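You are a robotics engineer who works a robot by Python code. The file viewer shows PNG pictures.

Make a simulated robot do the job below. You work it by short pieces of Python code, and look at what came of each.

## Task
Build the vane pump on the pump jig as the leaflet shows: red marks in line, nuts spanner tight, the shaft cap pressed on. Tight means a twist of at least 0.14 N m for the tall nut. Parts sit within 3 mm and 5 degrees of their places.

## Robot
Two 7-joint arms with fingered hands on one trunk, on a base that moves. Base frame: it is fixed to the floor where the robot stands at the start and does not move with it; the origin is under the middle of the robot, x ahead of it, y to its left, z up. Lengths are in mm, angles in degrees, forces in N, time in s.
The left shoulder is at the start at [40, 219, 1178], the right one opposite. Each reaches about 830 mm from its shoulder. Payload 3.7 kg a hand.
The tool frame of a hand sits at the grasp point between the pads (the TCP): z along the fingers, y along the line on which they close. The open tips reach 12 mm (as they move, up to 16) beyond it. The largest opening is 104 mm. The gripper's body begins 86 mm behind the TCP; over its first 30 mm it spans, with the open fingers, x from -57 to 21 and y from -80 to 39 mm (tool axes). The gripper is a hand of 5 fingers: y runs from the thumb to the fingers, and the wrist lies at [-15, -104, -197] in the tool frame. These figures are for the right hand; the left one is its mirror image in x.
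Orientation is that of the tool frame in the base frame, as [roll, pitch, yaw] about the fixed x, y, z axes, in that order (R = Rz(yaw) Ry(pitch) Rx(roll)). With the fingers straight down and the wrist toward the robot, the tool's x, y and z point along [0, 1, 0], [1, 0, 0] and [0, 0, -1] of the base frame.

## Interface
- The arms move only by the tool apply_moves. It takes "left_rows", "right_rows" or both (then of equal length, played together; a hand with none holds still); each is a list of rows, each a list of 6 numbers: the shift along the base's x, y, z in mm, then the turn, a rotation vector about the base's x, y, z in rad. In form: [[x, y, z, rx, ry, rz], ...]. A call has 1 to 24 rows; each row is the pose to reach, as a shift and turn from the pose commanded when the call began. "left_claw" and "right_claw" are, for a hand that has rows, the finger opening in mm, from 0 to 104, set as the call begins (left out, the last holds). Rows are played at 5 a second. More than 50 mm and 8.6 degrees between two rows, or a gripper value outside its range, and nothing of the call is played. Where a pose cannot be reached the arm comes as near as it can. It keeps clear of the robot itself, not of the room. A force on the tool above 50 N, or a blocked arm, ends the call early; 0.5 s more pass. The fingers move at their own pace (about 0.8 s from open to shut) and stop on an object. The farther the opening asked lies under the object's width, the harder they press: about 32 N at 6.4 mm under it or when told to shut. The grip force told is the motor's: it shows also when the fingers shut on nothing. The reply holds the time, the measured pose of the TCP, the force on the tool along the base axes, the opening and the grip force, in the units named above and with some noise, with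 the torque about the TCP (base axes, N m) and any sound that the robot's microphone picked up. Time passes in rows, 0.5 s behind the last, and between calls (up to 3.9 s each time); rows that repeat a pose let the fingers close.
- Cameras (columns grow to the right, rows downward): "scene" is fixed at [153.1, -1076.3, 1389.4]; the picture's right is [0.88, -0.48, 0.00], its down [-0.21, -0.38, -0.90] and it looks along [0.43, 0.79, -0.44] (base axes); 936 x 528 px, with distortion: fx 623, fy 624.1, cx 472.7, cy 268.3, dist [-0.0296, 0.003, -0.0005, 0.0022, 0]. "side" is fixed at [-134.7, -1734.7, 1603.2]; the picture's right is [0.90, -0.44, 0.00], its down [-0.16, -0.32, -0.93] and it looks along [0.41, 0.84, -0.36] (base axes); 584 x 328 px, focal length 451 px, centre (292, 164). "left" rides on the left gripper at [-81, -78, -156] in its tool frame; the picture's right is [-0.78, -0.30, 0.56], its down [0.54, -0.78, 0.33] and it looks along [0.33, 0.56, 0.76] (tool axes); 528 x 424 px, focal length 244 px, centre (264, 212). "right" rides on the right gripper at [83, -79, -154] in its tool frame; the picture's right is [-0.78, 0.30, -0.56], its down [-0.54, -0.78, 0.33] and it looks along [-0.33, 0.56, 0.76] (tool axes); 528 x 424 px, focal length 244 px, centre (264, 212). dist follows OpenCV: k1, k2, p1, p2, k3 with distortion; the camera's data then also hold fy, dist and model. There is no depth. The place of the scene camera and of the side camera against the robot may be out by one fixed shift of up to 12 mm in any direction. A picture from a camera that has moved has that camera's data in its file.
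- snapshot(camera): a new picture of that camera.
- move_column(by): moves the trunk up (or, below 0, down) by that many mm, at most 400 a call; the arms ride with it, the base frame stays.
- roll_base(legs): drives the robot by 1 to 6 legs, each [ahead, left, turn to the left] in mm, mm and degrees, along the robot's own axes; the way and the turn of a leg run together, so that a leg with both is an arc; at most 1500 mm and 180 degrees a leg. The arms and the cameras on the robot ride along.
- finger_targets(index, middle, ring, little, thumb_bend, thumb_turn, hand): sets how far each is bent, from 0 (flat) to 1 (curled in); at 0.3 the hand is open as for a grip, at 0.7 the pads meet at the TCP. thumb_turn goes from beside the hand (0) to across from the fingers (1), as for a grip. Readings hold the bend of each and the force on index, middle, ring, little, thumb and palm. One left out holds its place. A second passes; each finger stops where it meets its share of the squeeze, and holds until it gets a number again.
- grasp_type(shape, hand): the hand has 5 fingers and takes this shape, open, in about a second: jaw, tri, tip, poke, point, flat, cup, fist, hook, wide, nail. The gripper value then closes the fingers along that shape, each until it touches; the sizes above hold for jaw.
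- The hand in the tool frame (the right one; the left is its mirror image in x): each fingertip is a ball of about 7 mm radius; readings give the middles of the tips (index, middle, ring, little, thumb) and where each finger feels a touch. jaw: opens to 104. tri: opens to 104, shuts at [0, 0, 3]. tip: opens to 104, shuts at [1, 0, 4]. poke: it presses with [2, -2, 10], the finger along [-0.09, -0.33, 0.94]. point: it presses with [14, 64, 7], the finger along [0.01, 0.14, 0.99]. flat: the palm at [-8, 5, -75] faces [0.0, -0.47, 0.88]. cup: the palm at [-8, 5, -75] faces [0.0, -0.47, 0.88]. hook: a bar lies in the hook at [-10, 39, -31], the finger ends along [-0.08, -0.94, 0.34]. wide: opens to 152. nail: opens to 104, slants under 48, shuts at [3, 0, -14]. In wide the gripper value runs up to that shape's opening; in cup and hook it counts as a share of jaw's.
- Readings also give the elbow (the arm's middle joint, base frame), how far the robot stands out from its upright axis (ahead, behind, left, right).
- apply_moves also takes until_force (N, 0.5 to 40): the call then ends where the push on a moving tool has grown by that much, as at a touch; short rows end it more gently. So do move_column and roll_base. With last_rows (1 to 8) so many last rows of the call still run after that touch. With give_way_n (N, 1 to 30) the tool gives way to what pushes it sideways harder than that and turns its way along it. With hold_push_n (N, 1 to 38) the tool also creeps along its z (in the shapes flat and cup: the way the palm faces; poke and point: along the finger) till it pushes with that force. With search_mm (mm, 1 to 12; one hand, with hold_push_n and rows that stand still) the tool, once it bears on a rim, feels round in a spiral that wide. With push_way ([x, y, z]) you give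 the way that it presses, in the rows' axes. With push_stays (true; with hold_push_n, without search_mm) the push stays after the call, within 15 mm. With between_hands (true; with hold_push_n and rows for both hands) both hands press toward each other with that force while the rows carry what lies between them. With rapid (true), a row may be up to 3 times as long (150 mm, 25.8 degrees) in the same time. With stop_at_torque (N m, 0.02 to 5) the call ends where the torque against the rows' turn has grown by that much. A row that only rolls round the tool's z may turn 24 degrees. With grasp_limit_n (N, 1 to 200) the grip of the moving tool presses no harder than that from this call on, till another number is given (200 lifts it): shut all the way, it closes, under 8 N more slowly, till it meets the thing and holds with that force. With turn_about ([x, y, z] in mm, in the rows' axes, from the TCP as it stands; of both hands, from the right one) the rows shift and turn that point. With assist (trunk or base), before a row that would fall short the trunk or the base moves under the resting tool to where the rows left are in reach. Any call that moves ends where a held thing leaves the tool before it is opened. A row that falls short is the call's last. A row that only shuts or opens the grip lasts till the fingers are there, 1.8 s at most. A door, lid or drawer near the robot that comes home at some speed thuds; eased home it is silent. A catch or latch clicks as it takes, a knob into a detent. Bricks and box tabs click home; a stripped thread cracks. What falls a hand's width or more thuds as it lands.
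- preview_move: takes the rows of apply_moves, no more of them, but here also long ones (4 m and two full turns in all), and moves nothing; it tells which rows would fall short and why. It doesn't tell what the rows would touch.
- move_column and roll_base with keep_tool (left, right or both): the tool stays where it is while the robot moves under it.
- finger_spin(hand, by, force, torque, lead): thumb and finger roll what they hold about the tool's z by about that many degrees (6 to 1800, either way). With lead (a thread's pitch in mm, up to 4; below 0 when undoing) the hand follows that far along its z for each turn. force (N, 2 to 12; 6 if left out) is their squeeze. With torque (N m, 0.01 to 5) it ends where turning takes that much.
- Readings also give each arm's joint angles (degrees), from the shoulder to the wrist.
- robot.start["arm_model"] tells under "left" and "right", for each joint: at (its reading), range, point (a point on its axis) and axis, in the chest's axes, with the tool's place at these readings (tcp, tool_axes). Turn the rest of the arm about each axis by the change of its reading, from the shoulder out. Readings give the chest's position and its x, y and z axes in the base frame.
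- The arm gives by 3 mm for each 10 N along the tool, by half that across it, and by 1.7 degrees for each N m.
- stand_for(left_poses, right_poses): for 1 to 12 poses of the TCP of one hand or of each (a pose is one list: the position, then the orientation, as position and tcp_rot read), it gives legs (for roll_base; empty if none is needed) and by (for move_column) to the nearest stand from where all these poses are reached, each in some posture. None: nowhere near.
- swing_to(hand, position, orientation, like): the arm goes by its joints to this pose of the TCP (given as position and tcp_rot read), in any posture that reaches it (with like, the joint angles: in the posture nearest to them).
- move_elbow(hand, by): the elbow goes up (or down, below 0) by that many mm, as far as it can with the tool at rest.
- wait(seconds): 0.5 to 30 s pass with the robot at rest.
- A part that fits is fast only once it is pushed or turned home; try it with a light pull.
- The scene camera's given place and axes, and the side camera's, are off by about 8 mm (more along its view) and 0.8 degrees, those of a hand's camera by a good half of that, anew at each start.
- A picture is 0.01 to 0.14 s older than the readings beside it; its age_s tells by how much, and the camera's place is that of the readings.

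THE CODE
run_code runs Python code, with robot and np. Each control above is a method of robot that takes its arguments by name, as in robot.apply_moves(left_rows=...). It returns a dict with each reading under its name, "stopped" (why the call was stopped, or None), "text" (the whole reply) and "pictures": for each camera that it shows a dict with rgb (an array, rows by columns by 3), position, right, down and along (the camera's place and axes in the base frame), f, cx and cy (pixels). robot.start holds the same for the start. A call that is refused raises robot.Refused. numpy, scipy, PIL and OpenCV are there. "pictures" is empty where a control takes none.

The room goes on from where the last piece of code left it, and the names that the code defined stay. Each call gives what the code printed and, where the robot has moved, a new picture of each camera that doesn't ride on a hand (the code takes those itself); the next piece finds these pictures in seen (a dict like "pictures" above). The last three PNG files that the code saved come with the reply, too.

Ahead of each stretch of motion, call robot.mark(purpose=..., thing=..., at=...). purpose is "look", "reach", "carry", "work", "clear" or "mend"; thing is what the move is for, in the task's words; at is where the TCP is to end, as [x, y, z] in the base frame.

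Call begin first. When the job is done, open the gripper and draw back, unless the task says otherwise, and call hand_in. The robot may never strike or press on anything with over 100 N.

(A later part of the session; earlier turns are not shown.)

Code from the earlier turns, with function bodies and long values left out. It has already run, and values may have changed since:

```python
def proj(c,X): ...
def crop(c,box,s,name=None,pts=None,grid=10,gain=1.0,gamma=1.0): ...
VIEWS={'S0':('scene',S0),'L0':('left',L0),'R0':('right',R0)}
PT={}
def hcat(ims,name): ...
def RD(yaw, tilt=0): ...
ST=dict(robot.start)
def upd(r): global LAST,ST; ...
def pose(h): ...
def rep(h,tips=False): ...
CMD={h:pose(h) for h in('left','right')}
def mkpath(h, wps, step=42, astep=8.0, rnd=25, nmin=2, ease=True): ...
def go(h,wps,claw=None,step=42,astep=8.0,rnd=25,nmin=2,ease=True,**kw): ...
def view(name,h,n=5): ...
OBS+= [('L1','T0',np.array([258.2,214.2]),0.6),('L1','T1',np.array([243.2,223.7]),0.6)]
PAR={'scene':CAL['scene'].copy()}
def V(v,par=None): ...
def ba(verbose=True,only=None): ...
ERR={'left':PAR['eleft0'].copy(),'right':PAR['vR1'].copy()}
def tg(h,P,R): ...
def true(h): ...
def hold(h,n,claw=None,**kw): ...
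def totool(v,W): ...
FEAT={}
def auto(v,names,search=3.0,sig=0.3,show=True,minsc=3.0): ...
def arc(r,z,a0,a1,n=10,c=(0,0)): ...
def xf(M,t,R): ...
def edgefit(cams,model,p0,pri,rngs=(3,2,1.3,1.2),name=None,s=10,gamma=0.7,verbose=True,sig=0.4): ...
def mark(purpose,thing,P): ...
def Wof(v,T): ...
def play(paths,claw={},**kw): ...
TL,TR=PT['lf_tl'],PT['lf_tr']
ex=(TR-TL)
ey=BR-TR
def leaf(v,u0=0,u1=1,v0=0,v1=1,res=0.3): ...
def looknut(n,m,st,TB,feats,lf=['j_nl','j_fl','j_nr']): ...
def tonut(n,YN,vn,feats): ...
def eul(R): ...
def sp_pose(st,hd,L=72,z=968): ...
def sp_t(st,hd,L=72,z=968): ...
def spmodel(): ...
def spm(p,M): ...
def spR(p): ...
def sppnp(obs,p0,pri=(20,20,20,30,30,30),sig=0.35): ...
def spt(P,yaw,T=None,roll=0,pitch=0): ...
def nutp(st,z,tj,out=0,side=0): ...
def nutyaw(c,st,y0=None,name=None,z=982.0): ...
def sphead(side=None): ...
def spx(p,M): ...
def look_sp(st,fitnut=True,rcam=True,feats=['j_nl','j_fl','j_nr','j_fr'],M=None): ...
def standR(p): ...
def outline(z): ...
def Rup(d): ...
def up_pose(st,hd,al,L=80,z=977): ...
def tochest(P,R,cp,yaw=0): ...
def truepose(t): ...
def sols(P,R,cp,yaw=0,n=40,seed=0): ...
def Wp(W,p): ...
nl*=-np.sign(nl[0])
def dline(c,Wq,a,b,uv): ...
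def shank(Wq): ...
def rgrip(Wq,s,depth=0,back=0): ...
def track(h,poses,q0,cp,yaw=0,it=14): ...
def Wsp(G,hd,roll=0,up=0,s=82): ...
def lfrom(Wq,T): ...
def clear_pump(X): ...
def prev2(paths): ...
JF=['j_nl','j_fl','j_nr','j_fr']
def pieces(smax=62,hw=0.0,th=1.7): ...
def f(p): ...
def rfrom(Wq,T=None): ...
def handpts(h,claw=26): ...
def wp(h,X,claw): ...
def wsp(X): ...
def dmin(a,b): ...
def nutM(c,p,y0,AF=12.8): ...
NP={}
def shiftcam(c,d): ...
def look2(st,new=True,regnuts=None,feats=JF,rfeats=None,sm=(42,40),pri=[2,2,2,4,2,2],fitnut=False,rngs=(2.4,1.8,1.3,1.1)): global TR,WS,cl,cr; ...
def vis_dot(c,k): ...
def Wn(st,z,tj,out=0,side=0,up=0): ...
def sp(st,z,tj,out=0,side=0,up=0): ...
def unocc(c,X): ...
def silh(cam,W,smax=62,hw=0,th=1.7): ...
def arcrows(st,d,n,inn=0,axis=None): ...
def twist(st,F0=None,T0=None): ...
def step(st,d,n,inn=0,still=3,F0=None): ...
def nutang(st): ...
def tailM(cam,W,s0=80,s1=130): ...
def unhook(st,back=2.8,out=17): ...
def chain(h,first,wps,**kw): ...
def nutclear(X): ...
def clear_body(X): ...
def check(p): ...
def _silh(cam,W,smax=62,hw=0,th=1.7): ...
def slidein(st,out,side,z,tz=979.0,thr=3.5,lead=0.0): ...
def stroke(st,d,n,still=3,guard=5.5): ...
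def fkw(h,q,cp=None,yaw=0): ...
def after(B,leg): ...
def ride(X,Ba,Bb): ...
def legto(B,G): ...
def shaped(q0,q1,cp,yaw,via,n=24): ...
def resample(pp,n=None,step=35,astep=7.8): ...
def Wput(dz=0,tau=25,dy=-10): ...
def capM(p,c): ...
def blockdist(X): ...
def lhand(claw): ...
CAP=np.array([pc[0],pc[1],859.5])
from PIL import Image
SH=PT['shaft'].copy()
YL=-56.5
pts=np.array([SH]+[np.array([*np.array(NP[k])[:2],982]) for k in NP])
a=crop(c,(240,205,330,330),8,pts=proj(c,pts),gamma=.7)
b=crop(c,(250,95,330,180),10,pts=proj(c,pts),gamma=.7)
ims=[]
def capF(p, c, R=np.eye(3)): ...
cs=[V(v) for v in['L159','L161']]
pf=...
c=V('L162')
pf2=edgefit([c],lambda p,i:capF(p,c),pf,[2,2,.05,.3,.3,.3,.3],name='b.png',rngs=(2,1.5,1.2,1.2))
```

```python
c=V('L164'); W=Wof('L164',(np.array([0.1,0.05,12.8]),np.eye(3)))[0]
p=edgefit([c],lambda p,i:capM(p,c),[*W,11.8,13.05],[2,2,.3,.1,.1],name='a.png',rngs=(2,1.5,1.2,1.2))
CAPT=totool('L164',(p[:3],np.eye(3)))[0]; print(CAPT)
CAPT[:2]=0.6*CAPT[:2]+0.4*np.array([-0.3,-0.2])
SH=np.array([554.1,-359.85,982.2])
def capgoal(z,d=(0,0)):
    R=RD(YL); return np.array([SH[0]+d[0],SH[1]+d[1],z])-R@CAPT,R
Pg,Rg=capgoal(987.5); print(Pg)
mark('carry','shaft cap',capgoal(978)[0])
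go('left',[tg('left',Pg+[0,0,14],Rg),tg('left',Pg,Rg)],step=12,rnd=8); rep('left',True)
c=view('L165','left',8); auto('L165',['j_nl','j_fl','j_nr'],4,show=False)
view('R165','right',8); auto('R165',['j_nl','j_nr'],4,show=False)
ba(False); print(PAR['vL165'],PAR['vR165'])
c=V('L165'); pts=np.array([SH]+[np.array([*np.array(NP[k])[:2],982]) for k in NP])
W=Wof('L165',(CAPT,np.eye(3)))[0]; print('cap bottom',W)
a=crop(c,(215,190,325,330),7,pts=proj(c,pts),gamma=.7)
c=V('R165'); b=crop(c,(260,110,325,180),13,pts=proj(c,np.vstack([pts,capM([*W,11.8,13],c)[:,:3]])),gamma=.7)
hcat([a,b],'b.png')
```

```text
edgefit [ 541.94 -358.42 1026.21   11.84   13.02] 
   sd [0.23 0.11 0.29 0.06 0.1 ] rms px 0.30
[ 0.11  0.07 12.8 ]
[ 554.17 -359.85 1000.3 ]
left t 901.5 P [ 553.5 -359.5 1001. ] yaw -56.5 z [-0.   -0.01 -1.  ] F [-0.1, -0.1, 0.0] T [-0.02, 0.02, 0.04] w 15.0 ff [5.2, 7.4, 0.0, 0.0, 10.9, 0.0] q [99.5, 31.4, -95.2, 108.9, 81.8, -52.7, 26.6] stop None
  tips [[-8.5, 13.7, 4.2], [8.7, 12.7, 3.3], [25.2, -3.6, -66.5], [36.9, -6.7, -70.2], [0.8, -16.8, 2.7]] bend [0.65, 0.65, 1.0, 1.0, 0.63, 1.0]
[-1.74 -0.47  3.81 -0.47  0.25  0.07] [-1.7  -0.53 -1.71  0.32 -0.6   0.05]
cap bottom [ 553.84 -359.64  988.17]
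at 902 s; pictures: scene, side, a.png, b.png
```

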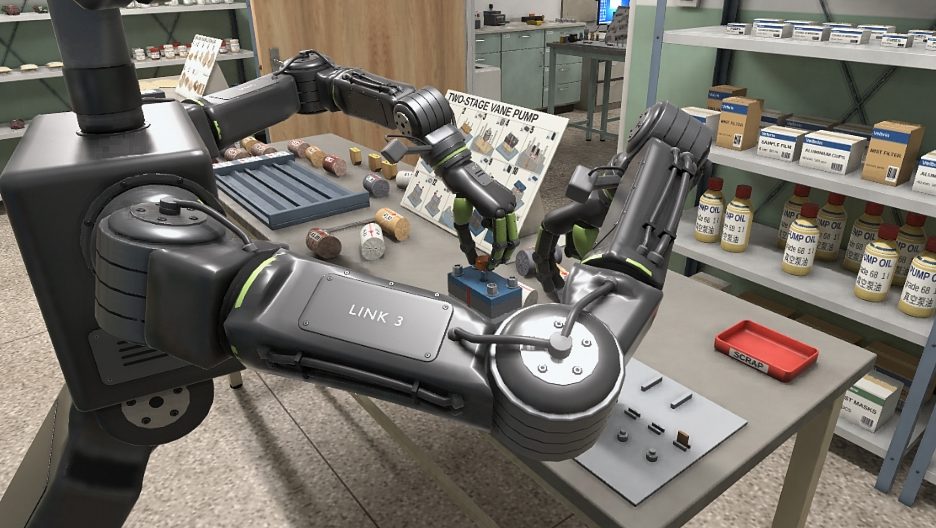

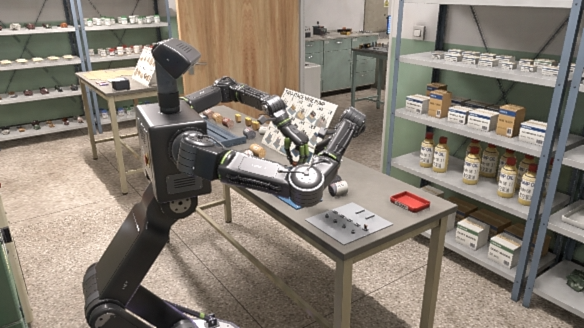

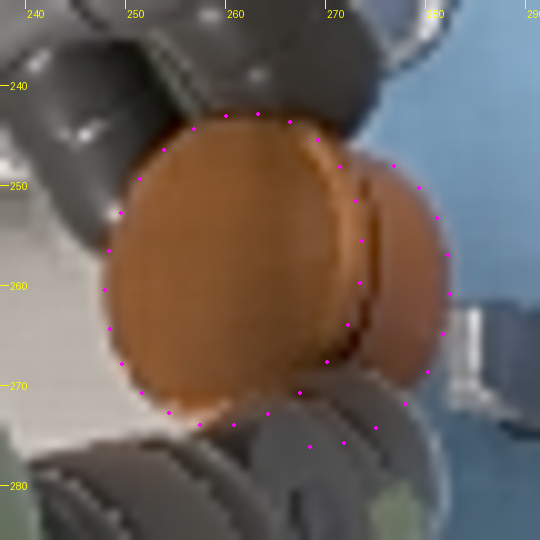

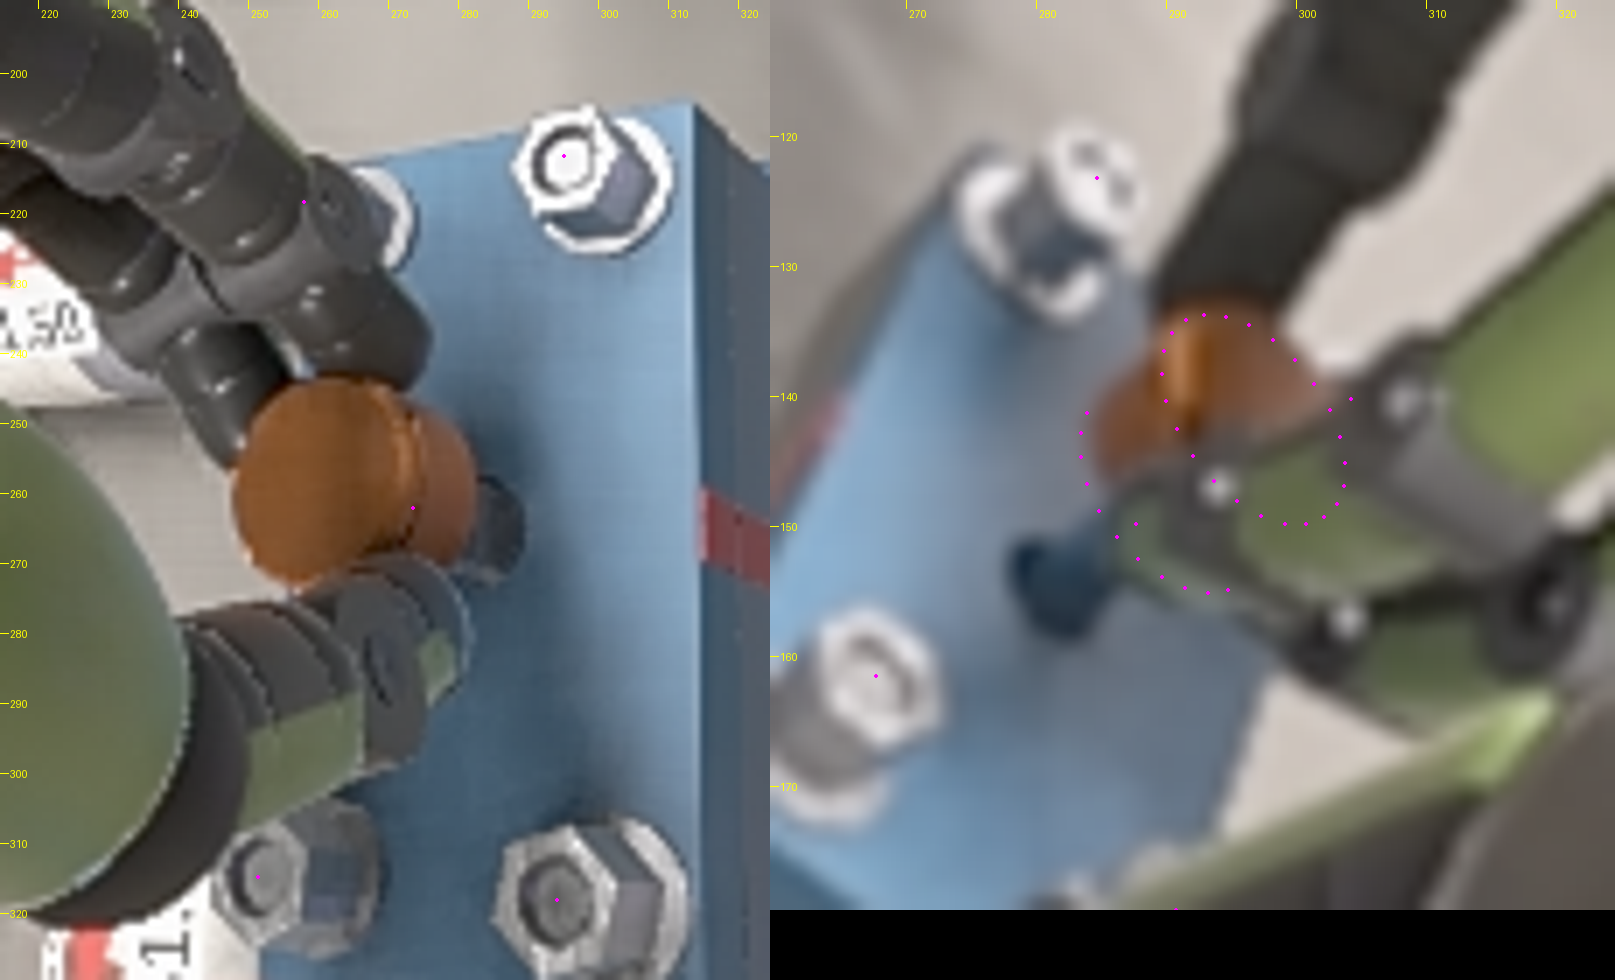

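```python
ERR['left']=PAR['vL165'].copy(); ERR['right']=PAR['vR165'].copy()
def capnow():
    P,R=pose('left'); return P+R@CAPT
print('pose-based',capnow())
Pg,Rg=capgoal(969.5,(0,0.25))
P1,_=capgoal(985,(0,0.25))
mark('carry','shaft cap',capgoal(973)[0])
go('left',[tg('left',P1,Rg),tg('left',Pg,Rg)],step=1.6,rnd=0.5,ease=False,until_force=4); rep('left',True); print(capnow(),true('left')[0])
c=view('L166','left',8); auto('L166',['j_nl','j_fl','j_nr'],4,show=False)
view('R166','right',8); auto('R166',['j_nl','j_nr'],4,show=False)
ba(False); print(PAR['vL166'],PAR['vR166'])
c=V('L166'); pts=np.array([SH]+[np.array([*np.array(NP[k])[:2],982]) for k in NP])
W=Wof('L166',(CAPT,np.eye(3)))[0]; print('cap bottom',W)
a=crop(c,(215,190,325,330),7,pts=proj(c,np.vstack([pts,capM([*W,11.8,13],c)[:,:3]])),gamma=.7)
c=V('R166'); b=crop(c,(260,110,325,180),13,pts=proj(c,np.vstack([pts,capM([*W,11.8,13],c)[:,:3]])),gamma=.7)
hcat([a,b],'b.png')
```

```text
pose-based [ 553.41 -359.59  988.2 ]
left t 904.3 P [ 553.9 -360.1  983.6] yaw -56.6 z [ 0.01  0.   -1.  ] F [0.9, 0.3, 2.5] T [-0.04, 0.01, 0.02] w 15.0 ff [5.2, 8.2, 0.0, 0.1, 11.3, 0.0] q [97.6, 31.2, -96.2, 109.0, 79.1, -51.6, 27.1] stop None
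  tips [[-8.5, 13.7, 4.2], [8.7, 12.7, 3.3], [25.2, -3.6, -66.5], [36.9, -6.7, -70.2], [0.8, -16.8, 2.7]] bend [0.65, 0.65, 1.0, 1.0, 0.63, 1.0]
[ 553.9  -360.08  970.8 ] [ 554.17 -359.6   982.3 ]
[-1.69 -0.61  4.97 -0.44  0.04 -0.03] [-2.   -0.72 -1.66  0.31 -0.6   0.05]
cap bottom [ 554.2  -359.74  970.66]
at 904 s; pictures: scene, side, b.png
```

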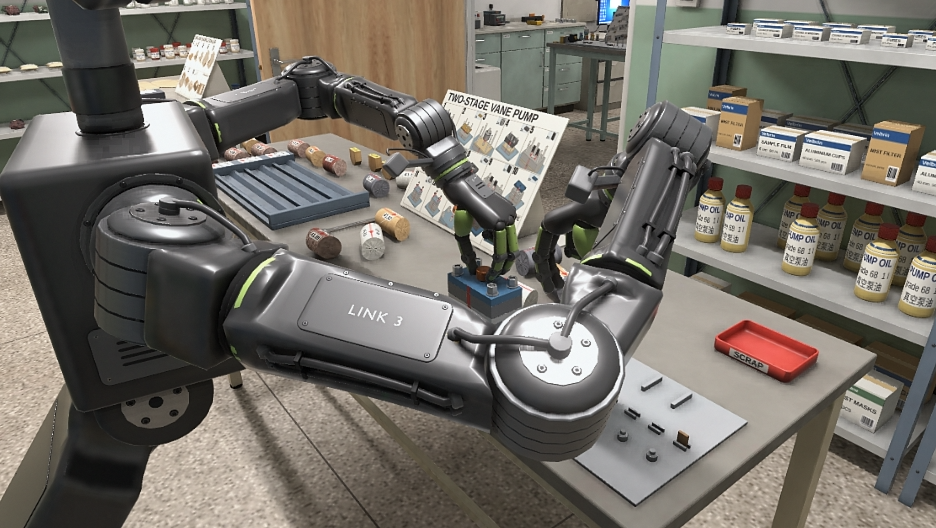

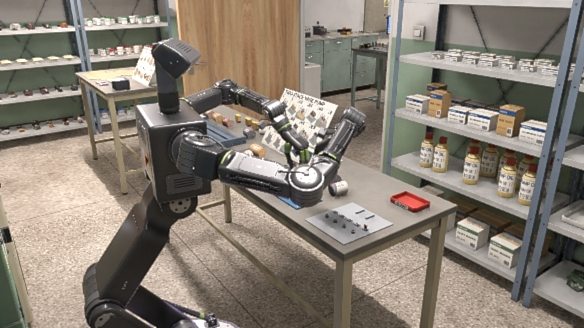

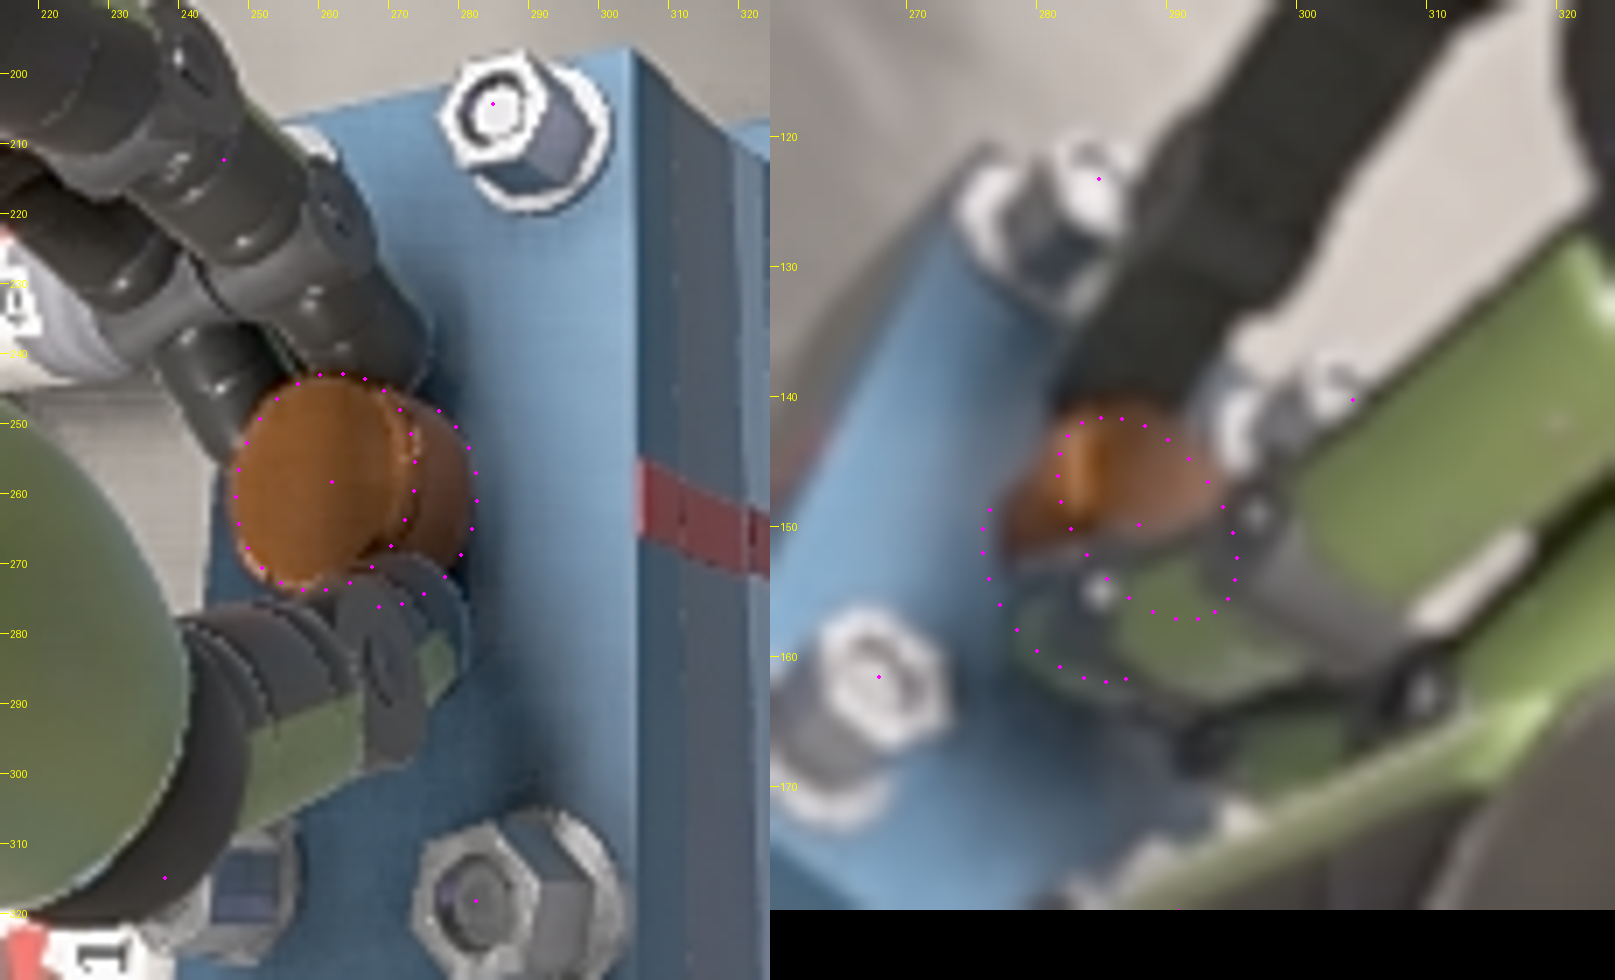

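```python
print(LAST['text'][:300]); print([k for k in LAST.keys()])
best=[]
for v in VIEWS:
    if v[0] in 'LR':
        try:
            c=V(v); X=TL+0.5*ex+0.85*ey; d=X-c['position']; u=proj(c,X)[0]
            if d@c['along']>0 and 40<u[0]<490 and 40<u[1]<390: best.append((np.linalg.norm(d)/abs(d@nl/np.linalg.norm(d))**.5,v,np.round(u)))
        except Exception as e: pass
best.sort(key=lambda x:x[0]); print(best[:10])
ims=[leaf(b[1],0.0,1,0.62,1,0.3) for b in best[:4]]
o=Image.new('RGB',(ims[0].width,sum(i.height for i in ims)))
for i,im in enumerate(ims): o.paste(im,(0,i*im.height))
o.save('a.png')
```

```text
clock: 904.3
left_position: [553.9, -360.1, 983.6]
left_tcp_rot: [179.9, -0.3, 33.4]
left_ft_force: [0.9, 0.3, 2.5]
left_wrist_torque: [-0.04, 0.01, 0.02]
left_width: 15.0
left_finger_force: 11.9
left_shape: tri
left_bend: [0.65, 0.65, 1.0, 1.0, 0.63, 1.0]
left_finger forces: [5.2, 8.2, 0.0, 0.1, 11
['stopped', 'text', 'clock', 'left_position', 'left_tcp_rot', 'left_ft_force', 'left_wrist_torque', 'left_width', 'left_finger_force', 'left_shape', 'left_bend', 'left_finger forces', 'left_fingertips', 'left_touch', 'left_joint angles', 'left_elbow', 'right_position', 'right_tcp_rot', 'right_ft_force', 'right_wrist_torque', 'right_width', 'right_finger_force', 'right_shape', 'right_bend', 'right_finger forces', 'right_fingertips', 'right_joint angles', 'right_elbow', "left joints allow a turn about the tool's z of", 'trunk travel left (down, up)', 'robot x, y, heading', 'stands out', 'chest position', 'chest axes', 'pictures']
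[(np.float64(374.57415349396933), 'L40', array([ 77., 357.])), (np.float64(384.92571925317793), 'L41', array([104., 352.])), (np.float64(423.3680572960775), 'L102', array([ 93., 190.])), (np.float64(423.40889840861325), 'L103', array([ 93., 190.])), (np.float64(424.2285556582843), 'L105', array([ 98., 192.])), (np.float64(427.41724701500823), 'L101', array([117., 200.])), (np.float64(427.6545327826907), 'L104', array([113., 197.])), (np.float64(433.9973285076395), 'L106', array([ 94., 202.])), (np.float64(437.5713464880199), 'L107', array([113., 209.])), (np.float64(446.9736482672551), 'L25', array([156., 387.]))]
at 904 s; pictures: a.png
```

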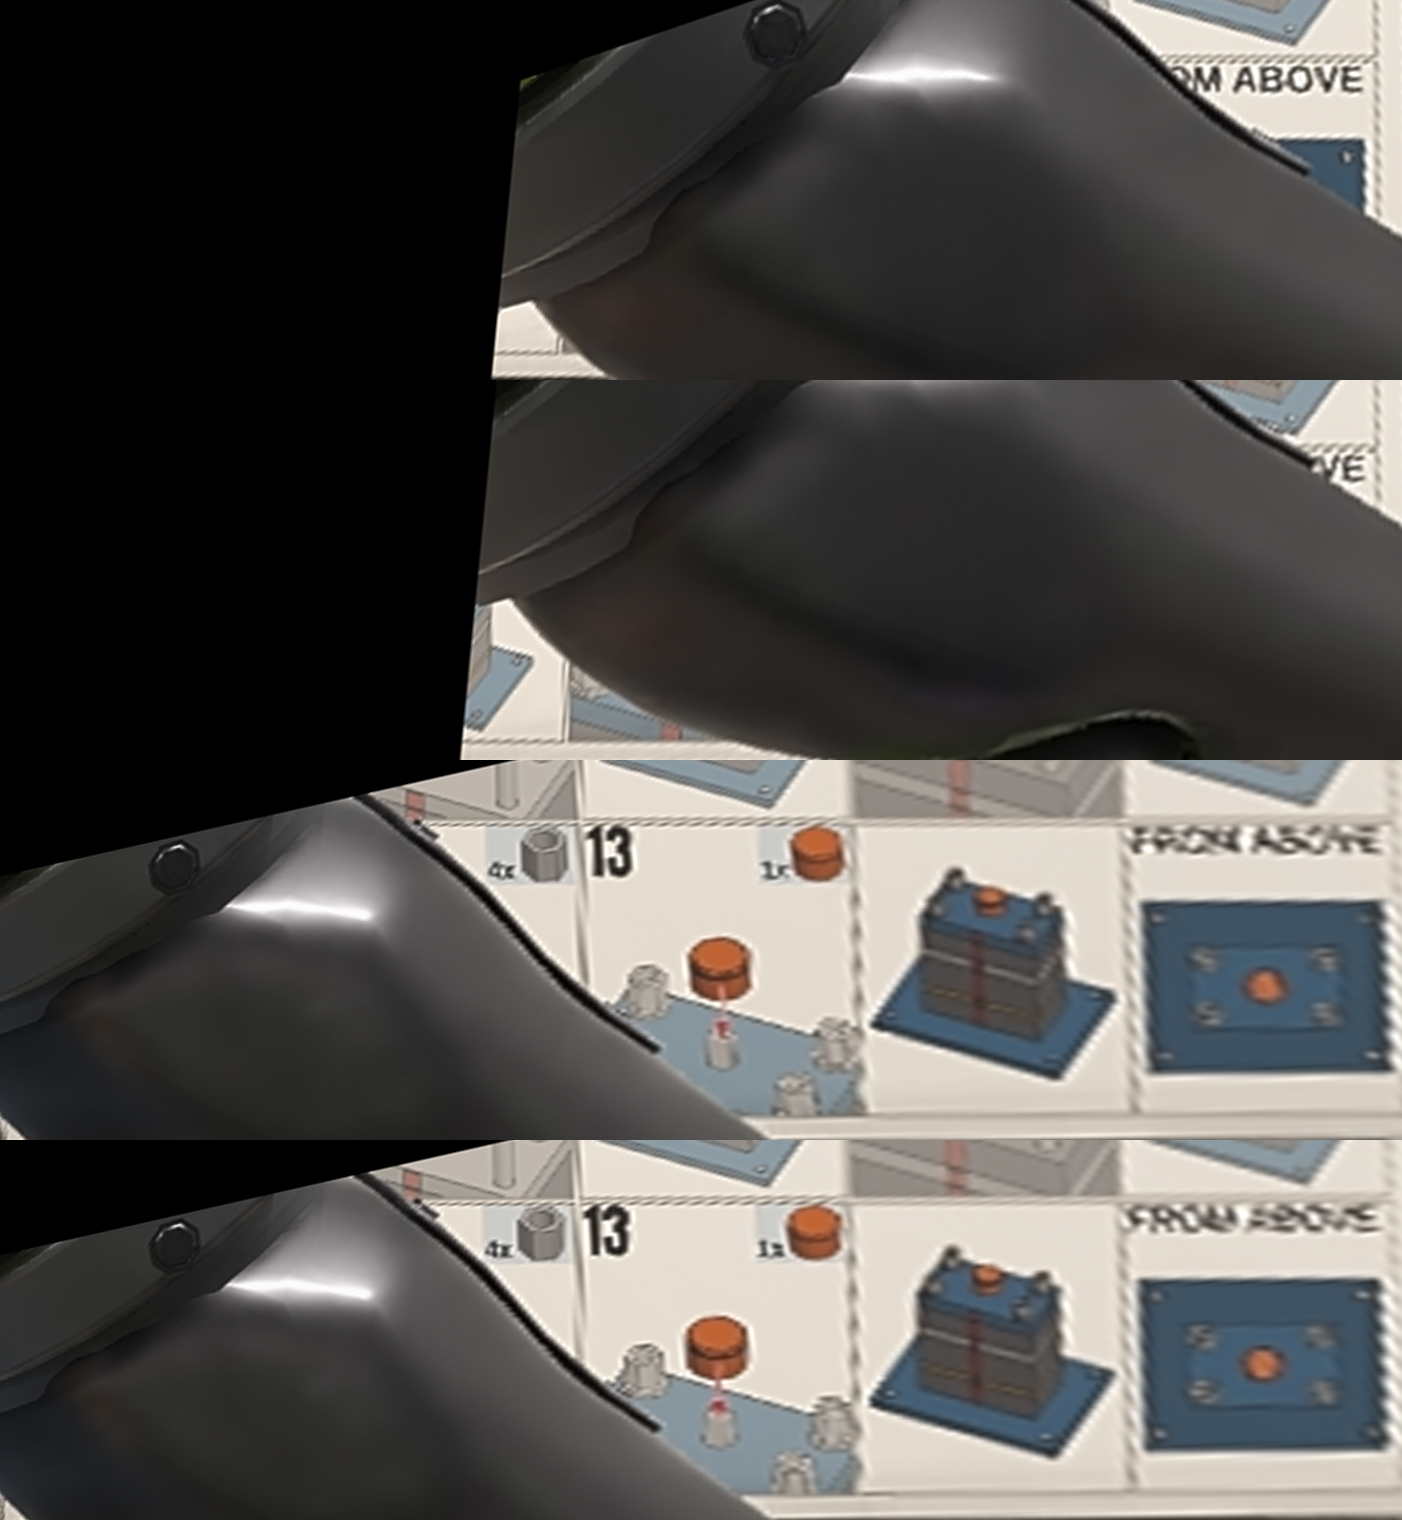

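```python
mark('work','shaft cap',capgoal(969)[0])
hold('left',2,claw=0,grasp_limit_n=28); rep('left',True); print(ST.get('left_touch'))
if ST['left_finger forces'][4]>15:
    P,R=CMD['left']
    play({'left':[(P-[0,0,1.0*k],R) for k in range(1,8)]},until_force=18); rep('left',True); print(ST.get('left_touch'),capnow())
    print({k:v for k,v in LAST.items() if 'sound' in k or 'hear' in k})
c=view('L167','left',8); auto('L167',['j_nl','j_fl','j_nr'],4,show=False)
view('R167','right',8); auto('R167',['j_nl','j_nr'],4,show=False)
ba(False); print(PAR['vL167'],PAR['vR167'])
c=V('L167'); pts=np.array([SH]+[np.array([*np.array(NP[k])[:2],982]) for k in NP])
W=Wof('L167',(CAPT,np.eye(3)))[0]; print('cap bottom',W)
a=crop(c,(215,190,325,330),7,pts=proj(c,np.vstack([pts,capM([*W,11.8,13],c)[:,:3]])),gamma=.7)
c=V('R167'); b=crop(c,(260,110,325,180),13,pts=proj(c,np.vstack([pts,capM([*W,11.8,13],c)[:,:3]])),gamma=.7)
hcat([a,b],'b.png')
```

```text
left t 905.1 P [ 553.8 -360.1  983.5] yaw -56.6 z [ 0.  0. -1.] F [0.4, -0.1, 4.3] T [0.01, -0.03, -0.02] w 11.8 ff [13.5, 17.3, 0.0, 0.1, 26.4, 0.1] q [97.6, 31.2, -96.2, 109.1, 79.1, -51.6, 27.2] stop None
  tips [[-8.7, 13.7, 3.8], [7.0, 14.2, 3.9], [25.6, -4.8, -65.6], [36.9, -6.7, -70.2], [1.7, -16.5, 2.5]] bend [0.66, 0.64, 1.0, 1.0, 0.63, 1.0]
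[[-6.0, 9.9, 4.1], [6.2, 10.6, 5.1], None, None, [1.0, -11.4, 1.8]]
left t 907.0 P [ 556.3 -360.5  982.2] yaw -56.6 z [ 0.01 -0.01 -1.  ] F [1.2, 2.0, 13.2] T [-0.01, 0.03, 0.03] w 11.4 ff [16.8, 26.7, 0.0, 0.1, 31.5, 0.0] q [97.1, 31.2, -96.2, 108.7, 78.6, -51.2, 27.1] stop None
  tips [[-8.7, 13.7, 3.8], [4.9, 11.9, 3.2], [25.8, -5.1, -65.4], [36.9, -6.7, -70.2], [-2.3, -17.1, 3.1]] bend [0.66, 0.66, 1.0, 1.0, 0.62, 1.0]
[[-7.2, 8.9, 3.4], [3.3, 8.7, 3.9], None, None, [-1.4, -13.5, 3.0]] [ 556.36 -360.58  969.4 ]
{'heard': 'snap'}
[ 0.61 -1.04  9.12 -0.68 -0.18 -0.02] [-1.58 -0.46 -1.71  0.31 -0.57  0.03]
cap bottom [ 556.55 -360.22  967.81]
at 907 s; pictures: scene, side, b.png
```

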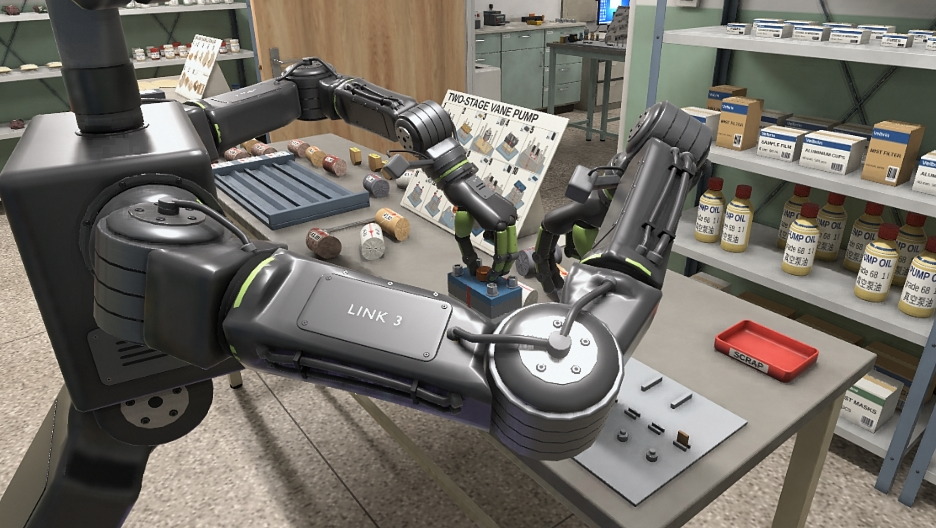

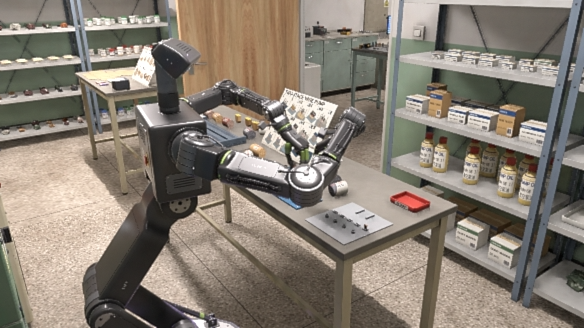

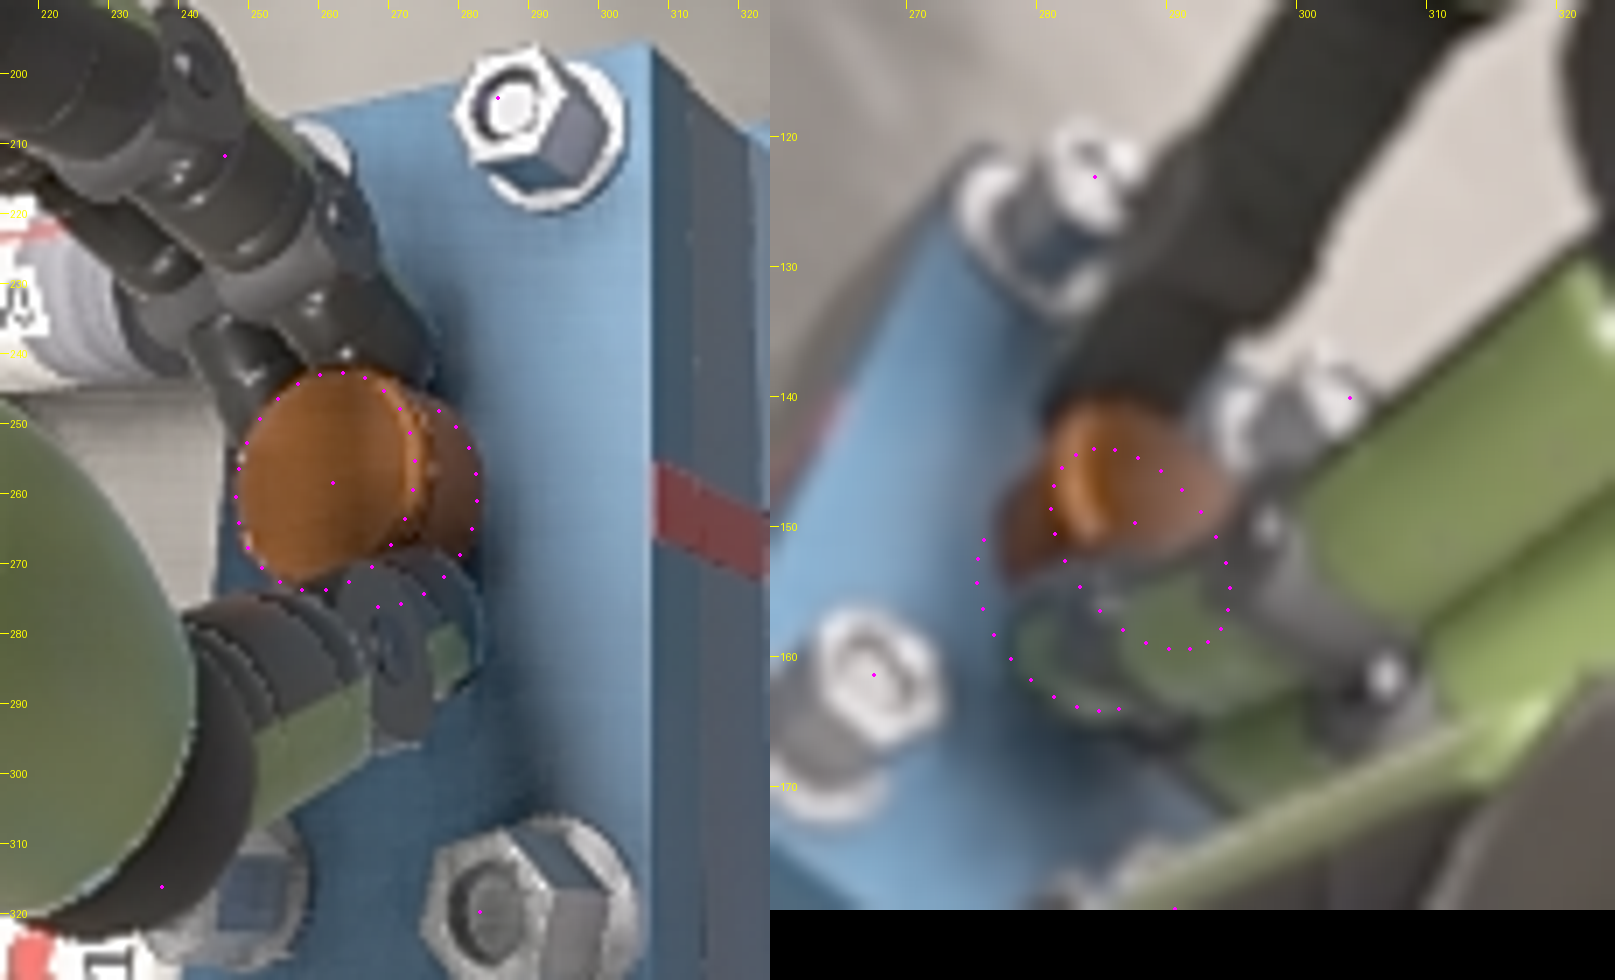

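```python
P,R=CMD['left']
mark('work','shaft cap',true('left')[0]+[0,0,8])
play({'left':[(P+[0,0,z],R) for z in (2.5,5,6.8,7.8,7.8,7.8)]}); rep('left',True); print(capnow(),LAST.get('heard'),{k:v for k,v in LAST.items() if 'mean' in k})
view('R168','right',8); PAR['vR168']=PAR['vR167'].copy()
hcat([crop(V(v),(265,130,305,165),13,gamma=.7) for v in('R166','R167','R168')],'b.png')
```

```text
left t 908.3 P [ 556.3 -358.8  982.9] yaw -56.4 z [ 0. -0. -1.] F [2.7, -0.4, 1.0] T [0.02, -0.01, 0.03] w 11.9 ff [13.1, 24.1, 0.0, 0.0, 27.2, 0.0] q [97.4, 31.1, -96.1, 108.8, 79.1, -51.8, 27.0] stop None
  tips [[-10.2, 12.7, 4.3], [7.4, 11.6, 4.0], [25.8, -5.1, -65.4], [36.9, -6.7, -70.2], [-0.8, -16.8, 2.0]] bend [0.66, 0.66, 1.0, 1.0, 0.62, 1.0]
[ 556.23 -358.8   970.1 ] None {'left_mean force': [2.64, 0.66, 0.68], 'right_mean force': [-0.04, 0.09, 0.18]}
at 908 s; pictures: scene, side, b.png
```

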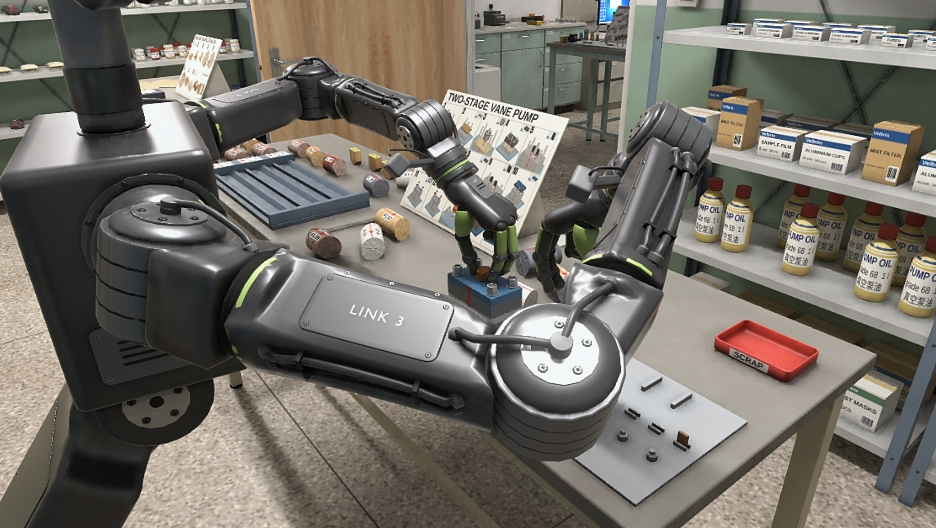

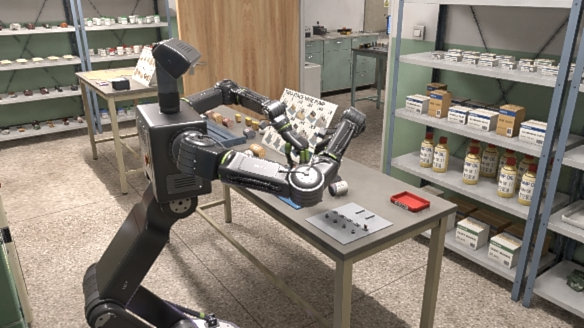

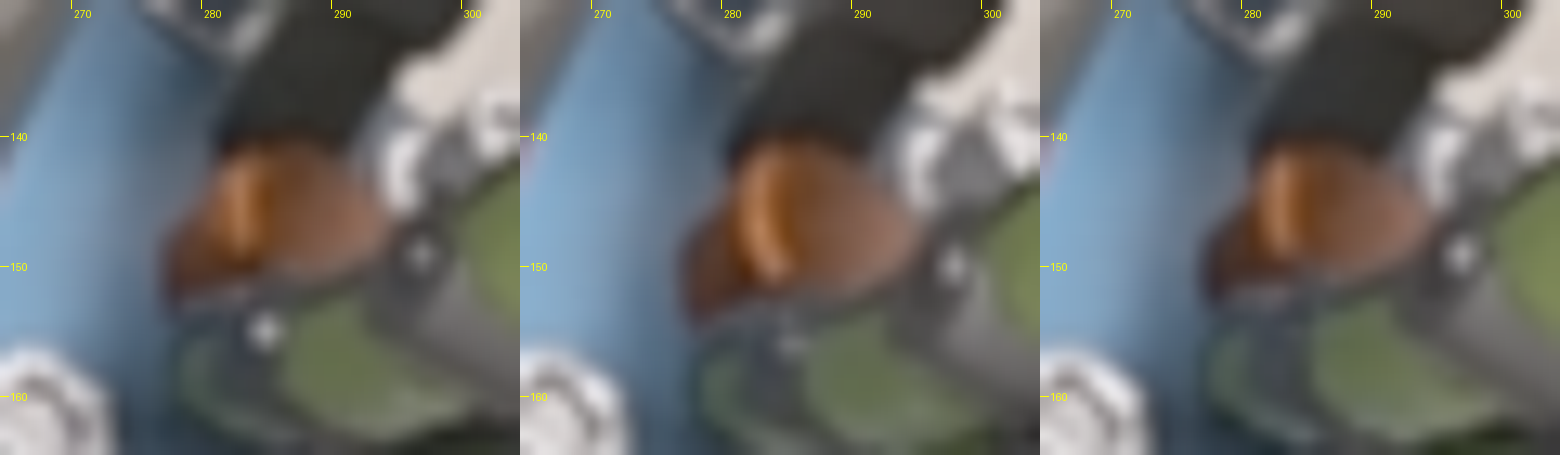

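```python
P,R=CMD['left']
play({'left':[(P+[0,0,z],R) for z in (1.3,2.3,2.3,2.3)]}); rep('left',True); print(capnow(),LAST.get('heard'),{k:v for k,v in LAST.items() if 'mean' in k})
view('R169','right',8); PAR['vR169']=PAR['vR167'].copy()
hcat([crop(V(v),(265,130,305,165),13,gamma=.7) for v in('R167','R168','R169')],'b.png')
```

```text
left t 909.2 P [ 556.  -358.7  983.3] yaw -56.4 z [ 0.  0. -1.] F [4.7, 0.0, -4.0] T [0.02, -0.06, 0.06] w 11.6 ff [13.2, 25.5, 0.1, 0.0, 26.2, 0.0] q [97.5, 31.2, -96.0, 109.1, 79.0, -52.0, 27.3] stop None
  tips [[-10.1, 13.2, 4.0], [6.7, 13.3, 4.5], [25.8, -5.1, -65.4], [36.9, -6.7, -70.2], [-0.2, -16.6, 1.9]] bend [0.66, 0.66, 1.0, 1.0, 0.62, 1.0]
[ 555.94 -358.67  970.5 ] None {'left_mean force': [4.61, -0.33, -2.92], 'right_mean force': [-0.11, -0.04, -0.11]}
at 909 s; pictures: scene, side, b.png
```

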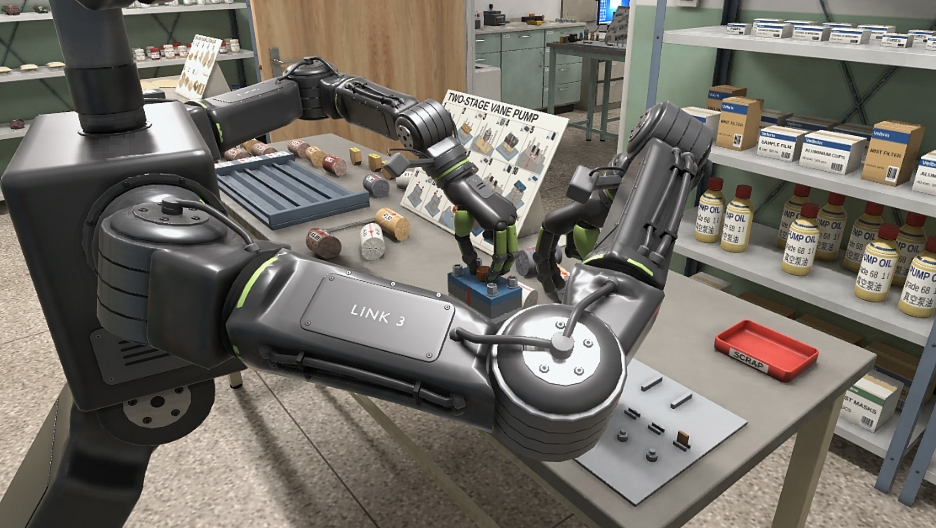

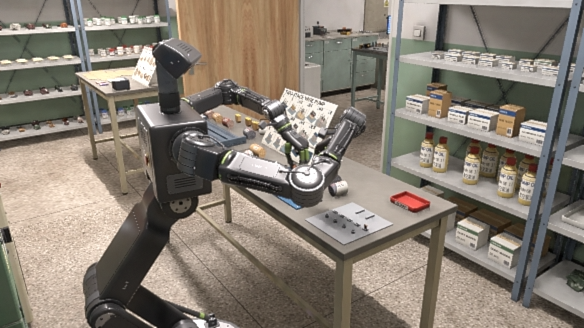

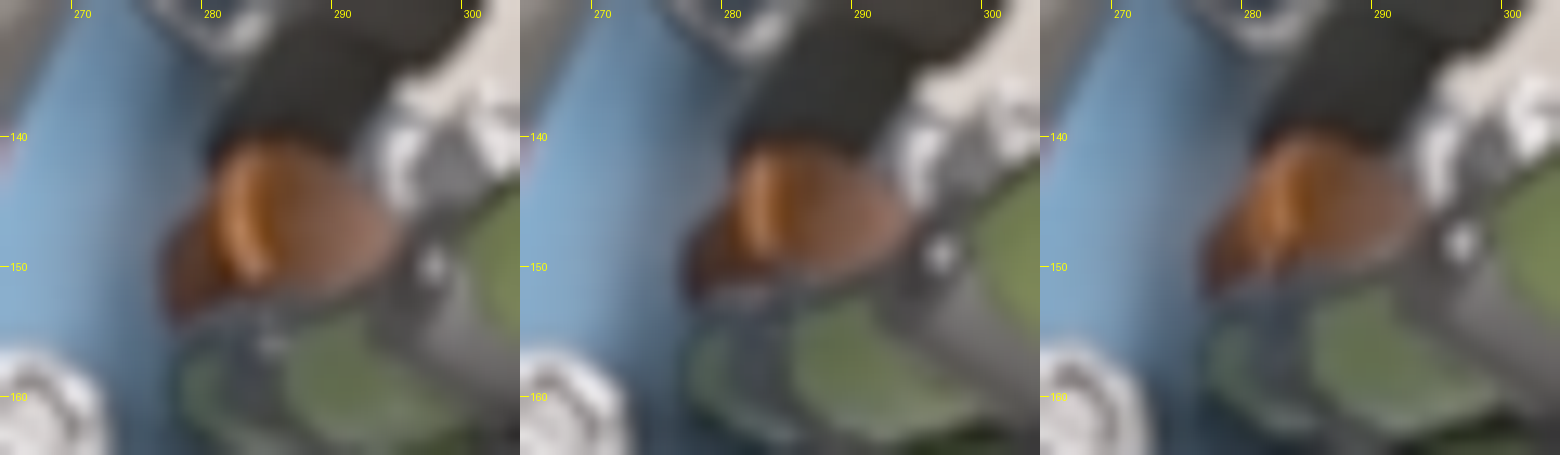

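```python
P,R=CMD['left']
PL=np.array([490,-270,1085.]); PRr=np.array([520,-560,1075.])
mark('clear','shaft cap',PL)
play({'left':[(P-[0,0,1.8],R)]*2},{'left':29}); rep('left',True); print(LAST.get('heard'))
assert max(ST['left_finger forces'])<1.0 and ST['left_width']>25
P,R=CMD['left']
pl=mkpath('left',[(P+[0,0,24],R)],step=9,ease=False)
pl=chain('left',pl,[(P+[0,0,55],R),tg('left',PL,RD(YL))],step=28,rnd=20)
pr=mkpath('right',[tg('right',PRr,RD(100))],step=16)
pr=([CMD['right']]*max(0,len(pl)-len(pr))+pr); pl=pl+[pl[-1]]*(len(pr)-len(pl))
prev2({'left':pl,'right':pr})
play({'left':pl,'right':pr}); rep('left'); rep('right'); print(LAST.get('heard'))
c=view('L170','left',10); crop(c,(0,0,528,424),2,'l.png',grid=0)
c=view('R170','right',10); crop(c,(0,0,528,424),2,'r.png',grid=0)
```

```text
left t 910.1 P [ 553.3 -359.3  983.7] yaw -56.6 z [ 0.  0. -1.] F [-1.0, 0.1, 0.9] T [0.0, -0.01, 0.01] w 31.8 ff [0.0, 0.1, 0.0, 0.1, 0.1, 0.1] q [98.0, 31.1, -97.1, 109.0, 79.3, -51.0, 27.2] stop None
  tips [[-10.4, 22.1, 4.2], [7.5, 21.8, 2.5], [25.2, -7.4, -63.2], [35.0, -8.1, -67.8], [0.0, -24.7, 2.2]] bend [0.58, 0.59, 1.0, 1.0, 0.56, 1.0]
None
every row is in reach
left fingertips at the last pose, as now bent (base frame): [[494.0, -294.0, 1080.0], [508.0, -284.0, 1082.0], [507.0, -250.0, 1148.0], [516.0, -243.0, 1153.0], [477.0, -250.0, 1083.0]]
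right fingertips at the last pose, as now bent (base frame): [[507.0, -538.0, 1071.0], [525.0, -535.0, 1071.0], [546.0, -563.0, 1131.0], [558.0, -562.0, 1137.0], [525.0, -585.0, 1073.0]]
left t 912.6 P [ 490.2 -268.6 1084.1] yaw -56.6 z [ 0. -0. -1.] F [0.3, 0.3, -0.6] T [-0.01, 0.05, 0.0] w 31.8 ff [0.0, 0.0, 0.1, 0.0, 0.0, 0.0] q [108.5, 50.4, -87.3, 123.8, 96.6, -62.3, 20.9] stop None
right t 912.6 P [ 520.7 -561.6 1074.5] yaw 99.7 z [-0. -0. -1.] F [-0.2, -0.4, -0.5] T [-0.01, 0.0, -0.02] w 35.0 ff [0.1, 0.1, 0.0, 0.1, 0.0, 0.0] q [76.8, 52.9, -51.2, 97.3, 116.4, -96.9, -49.5] stop None
None
at 913 s; pictures: scene, side, l.png, r.png
```

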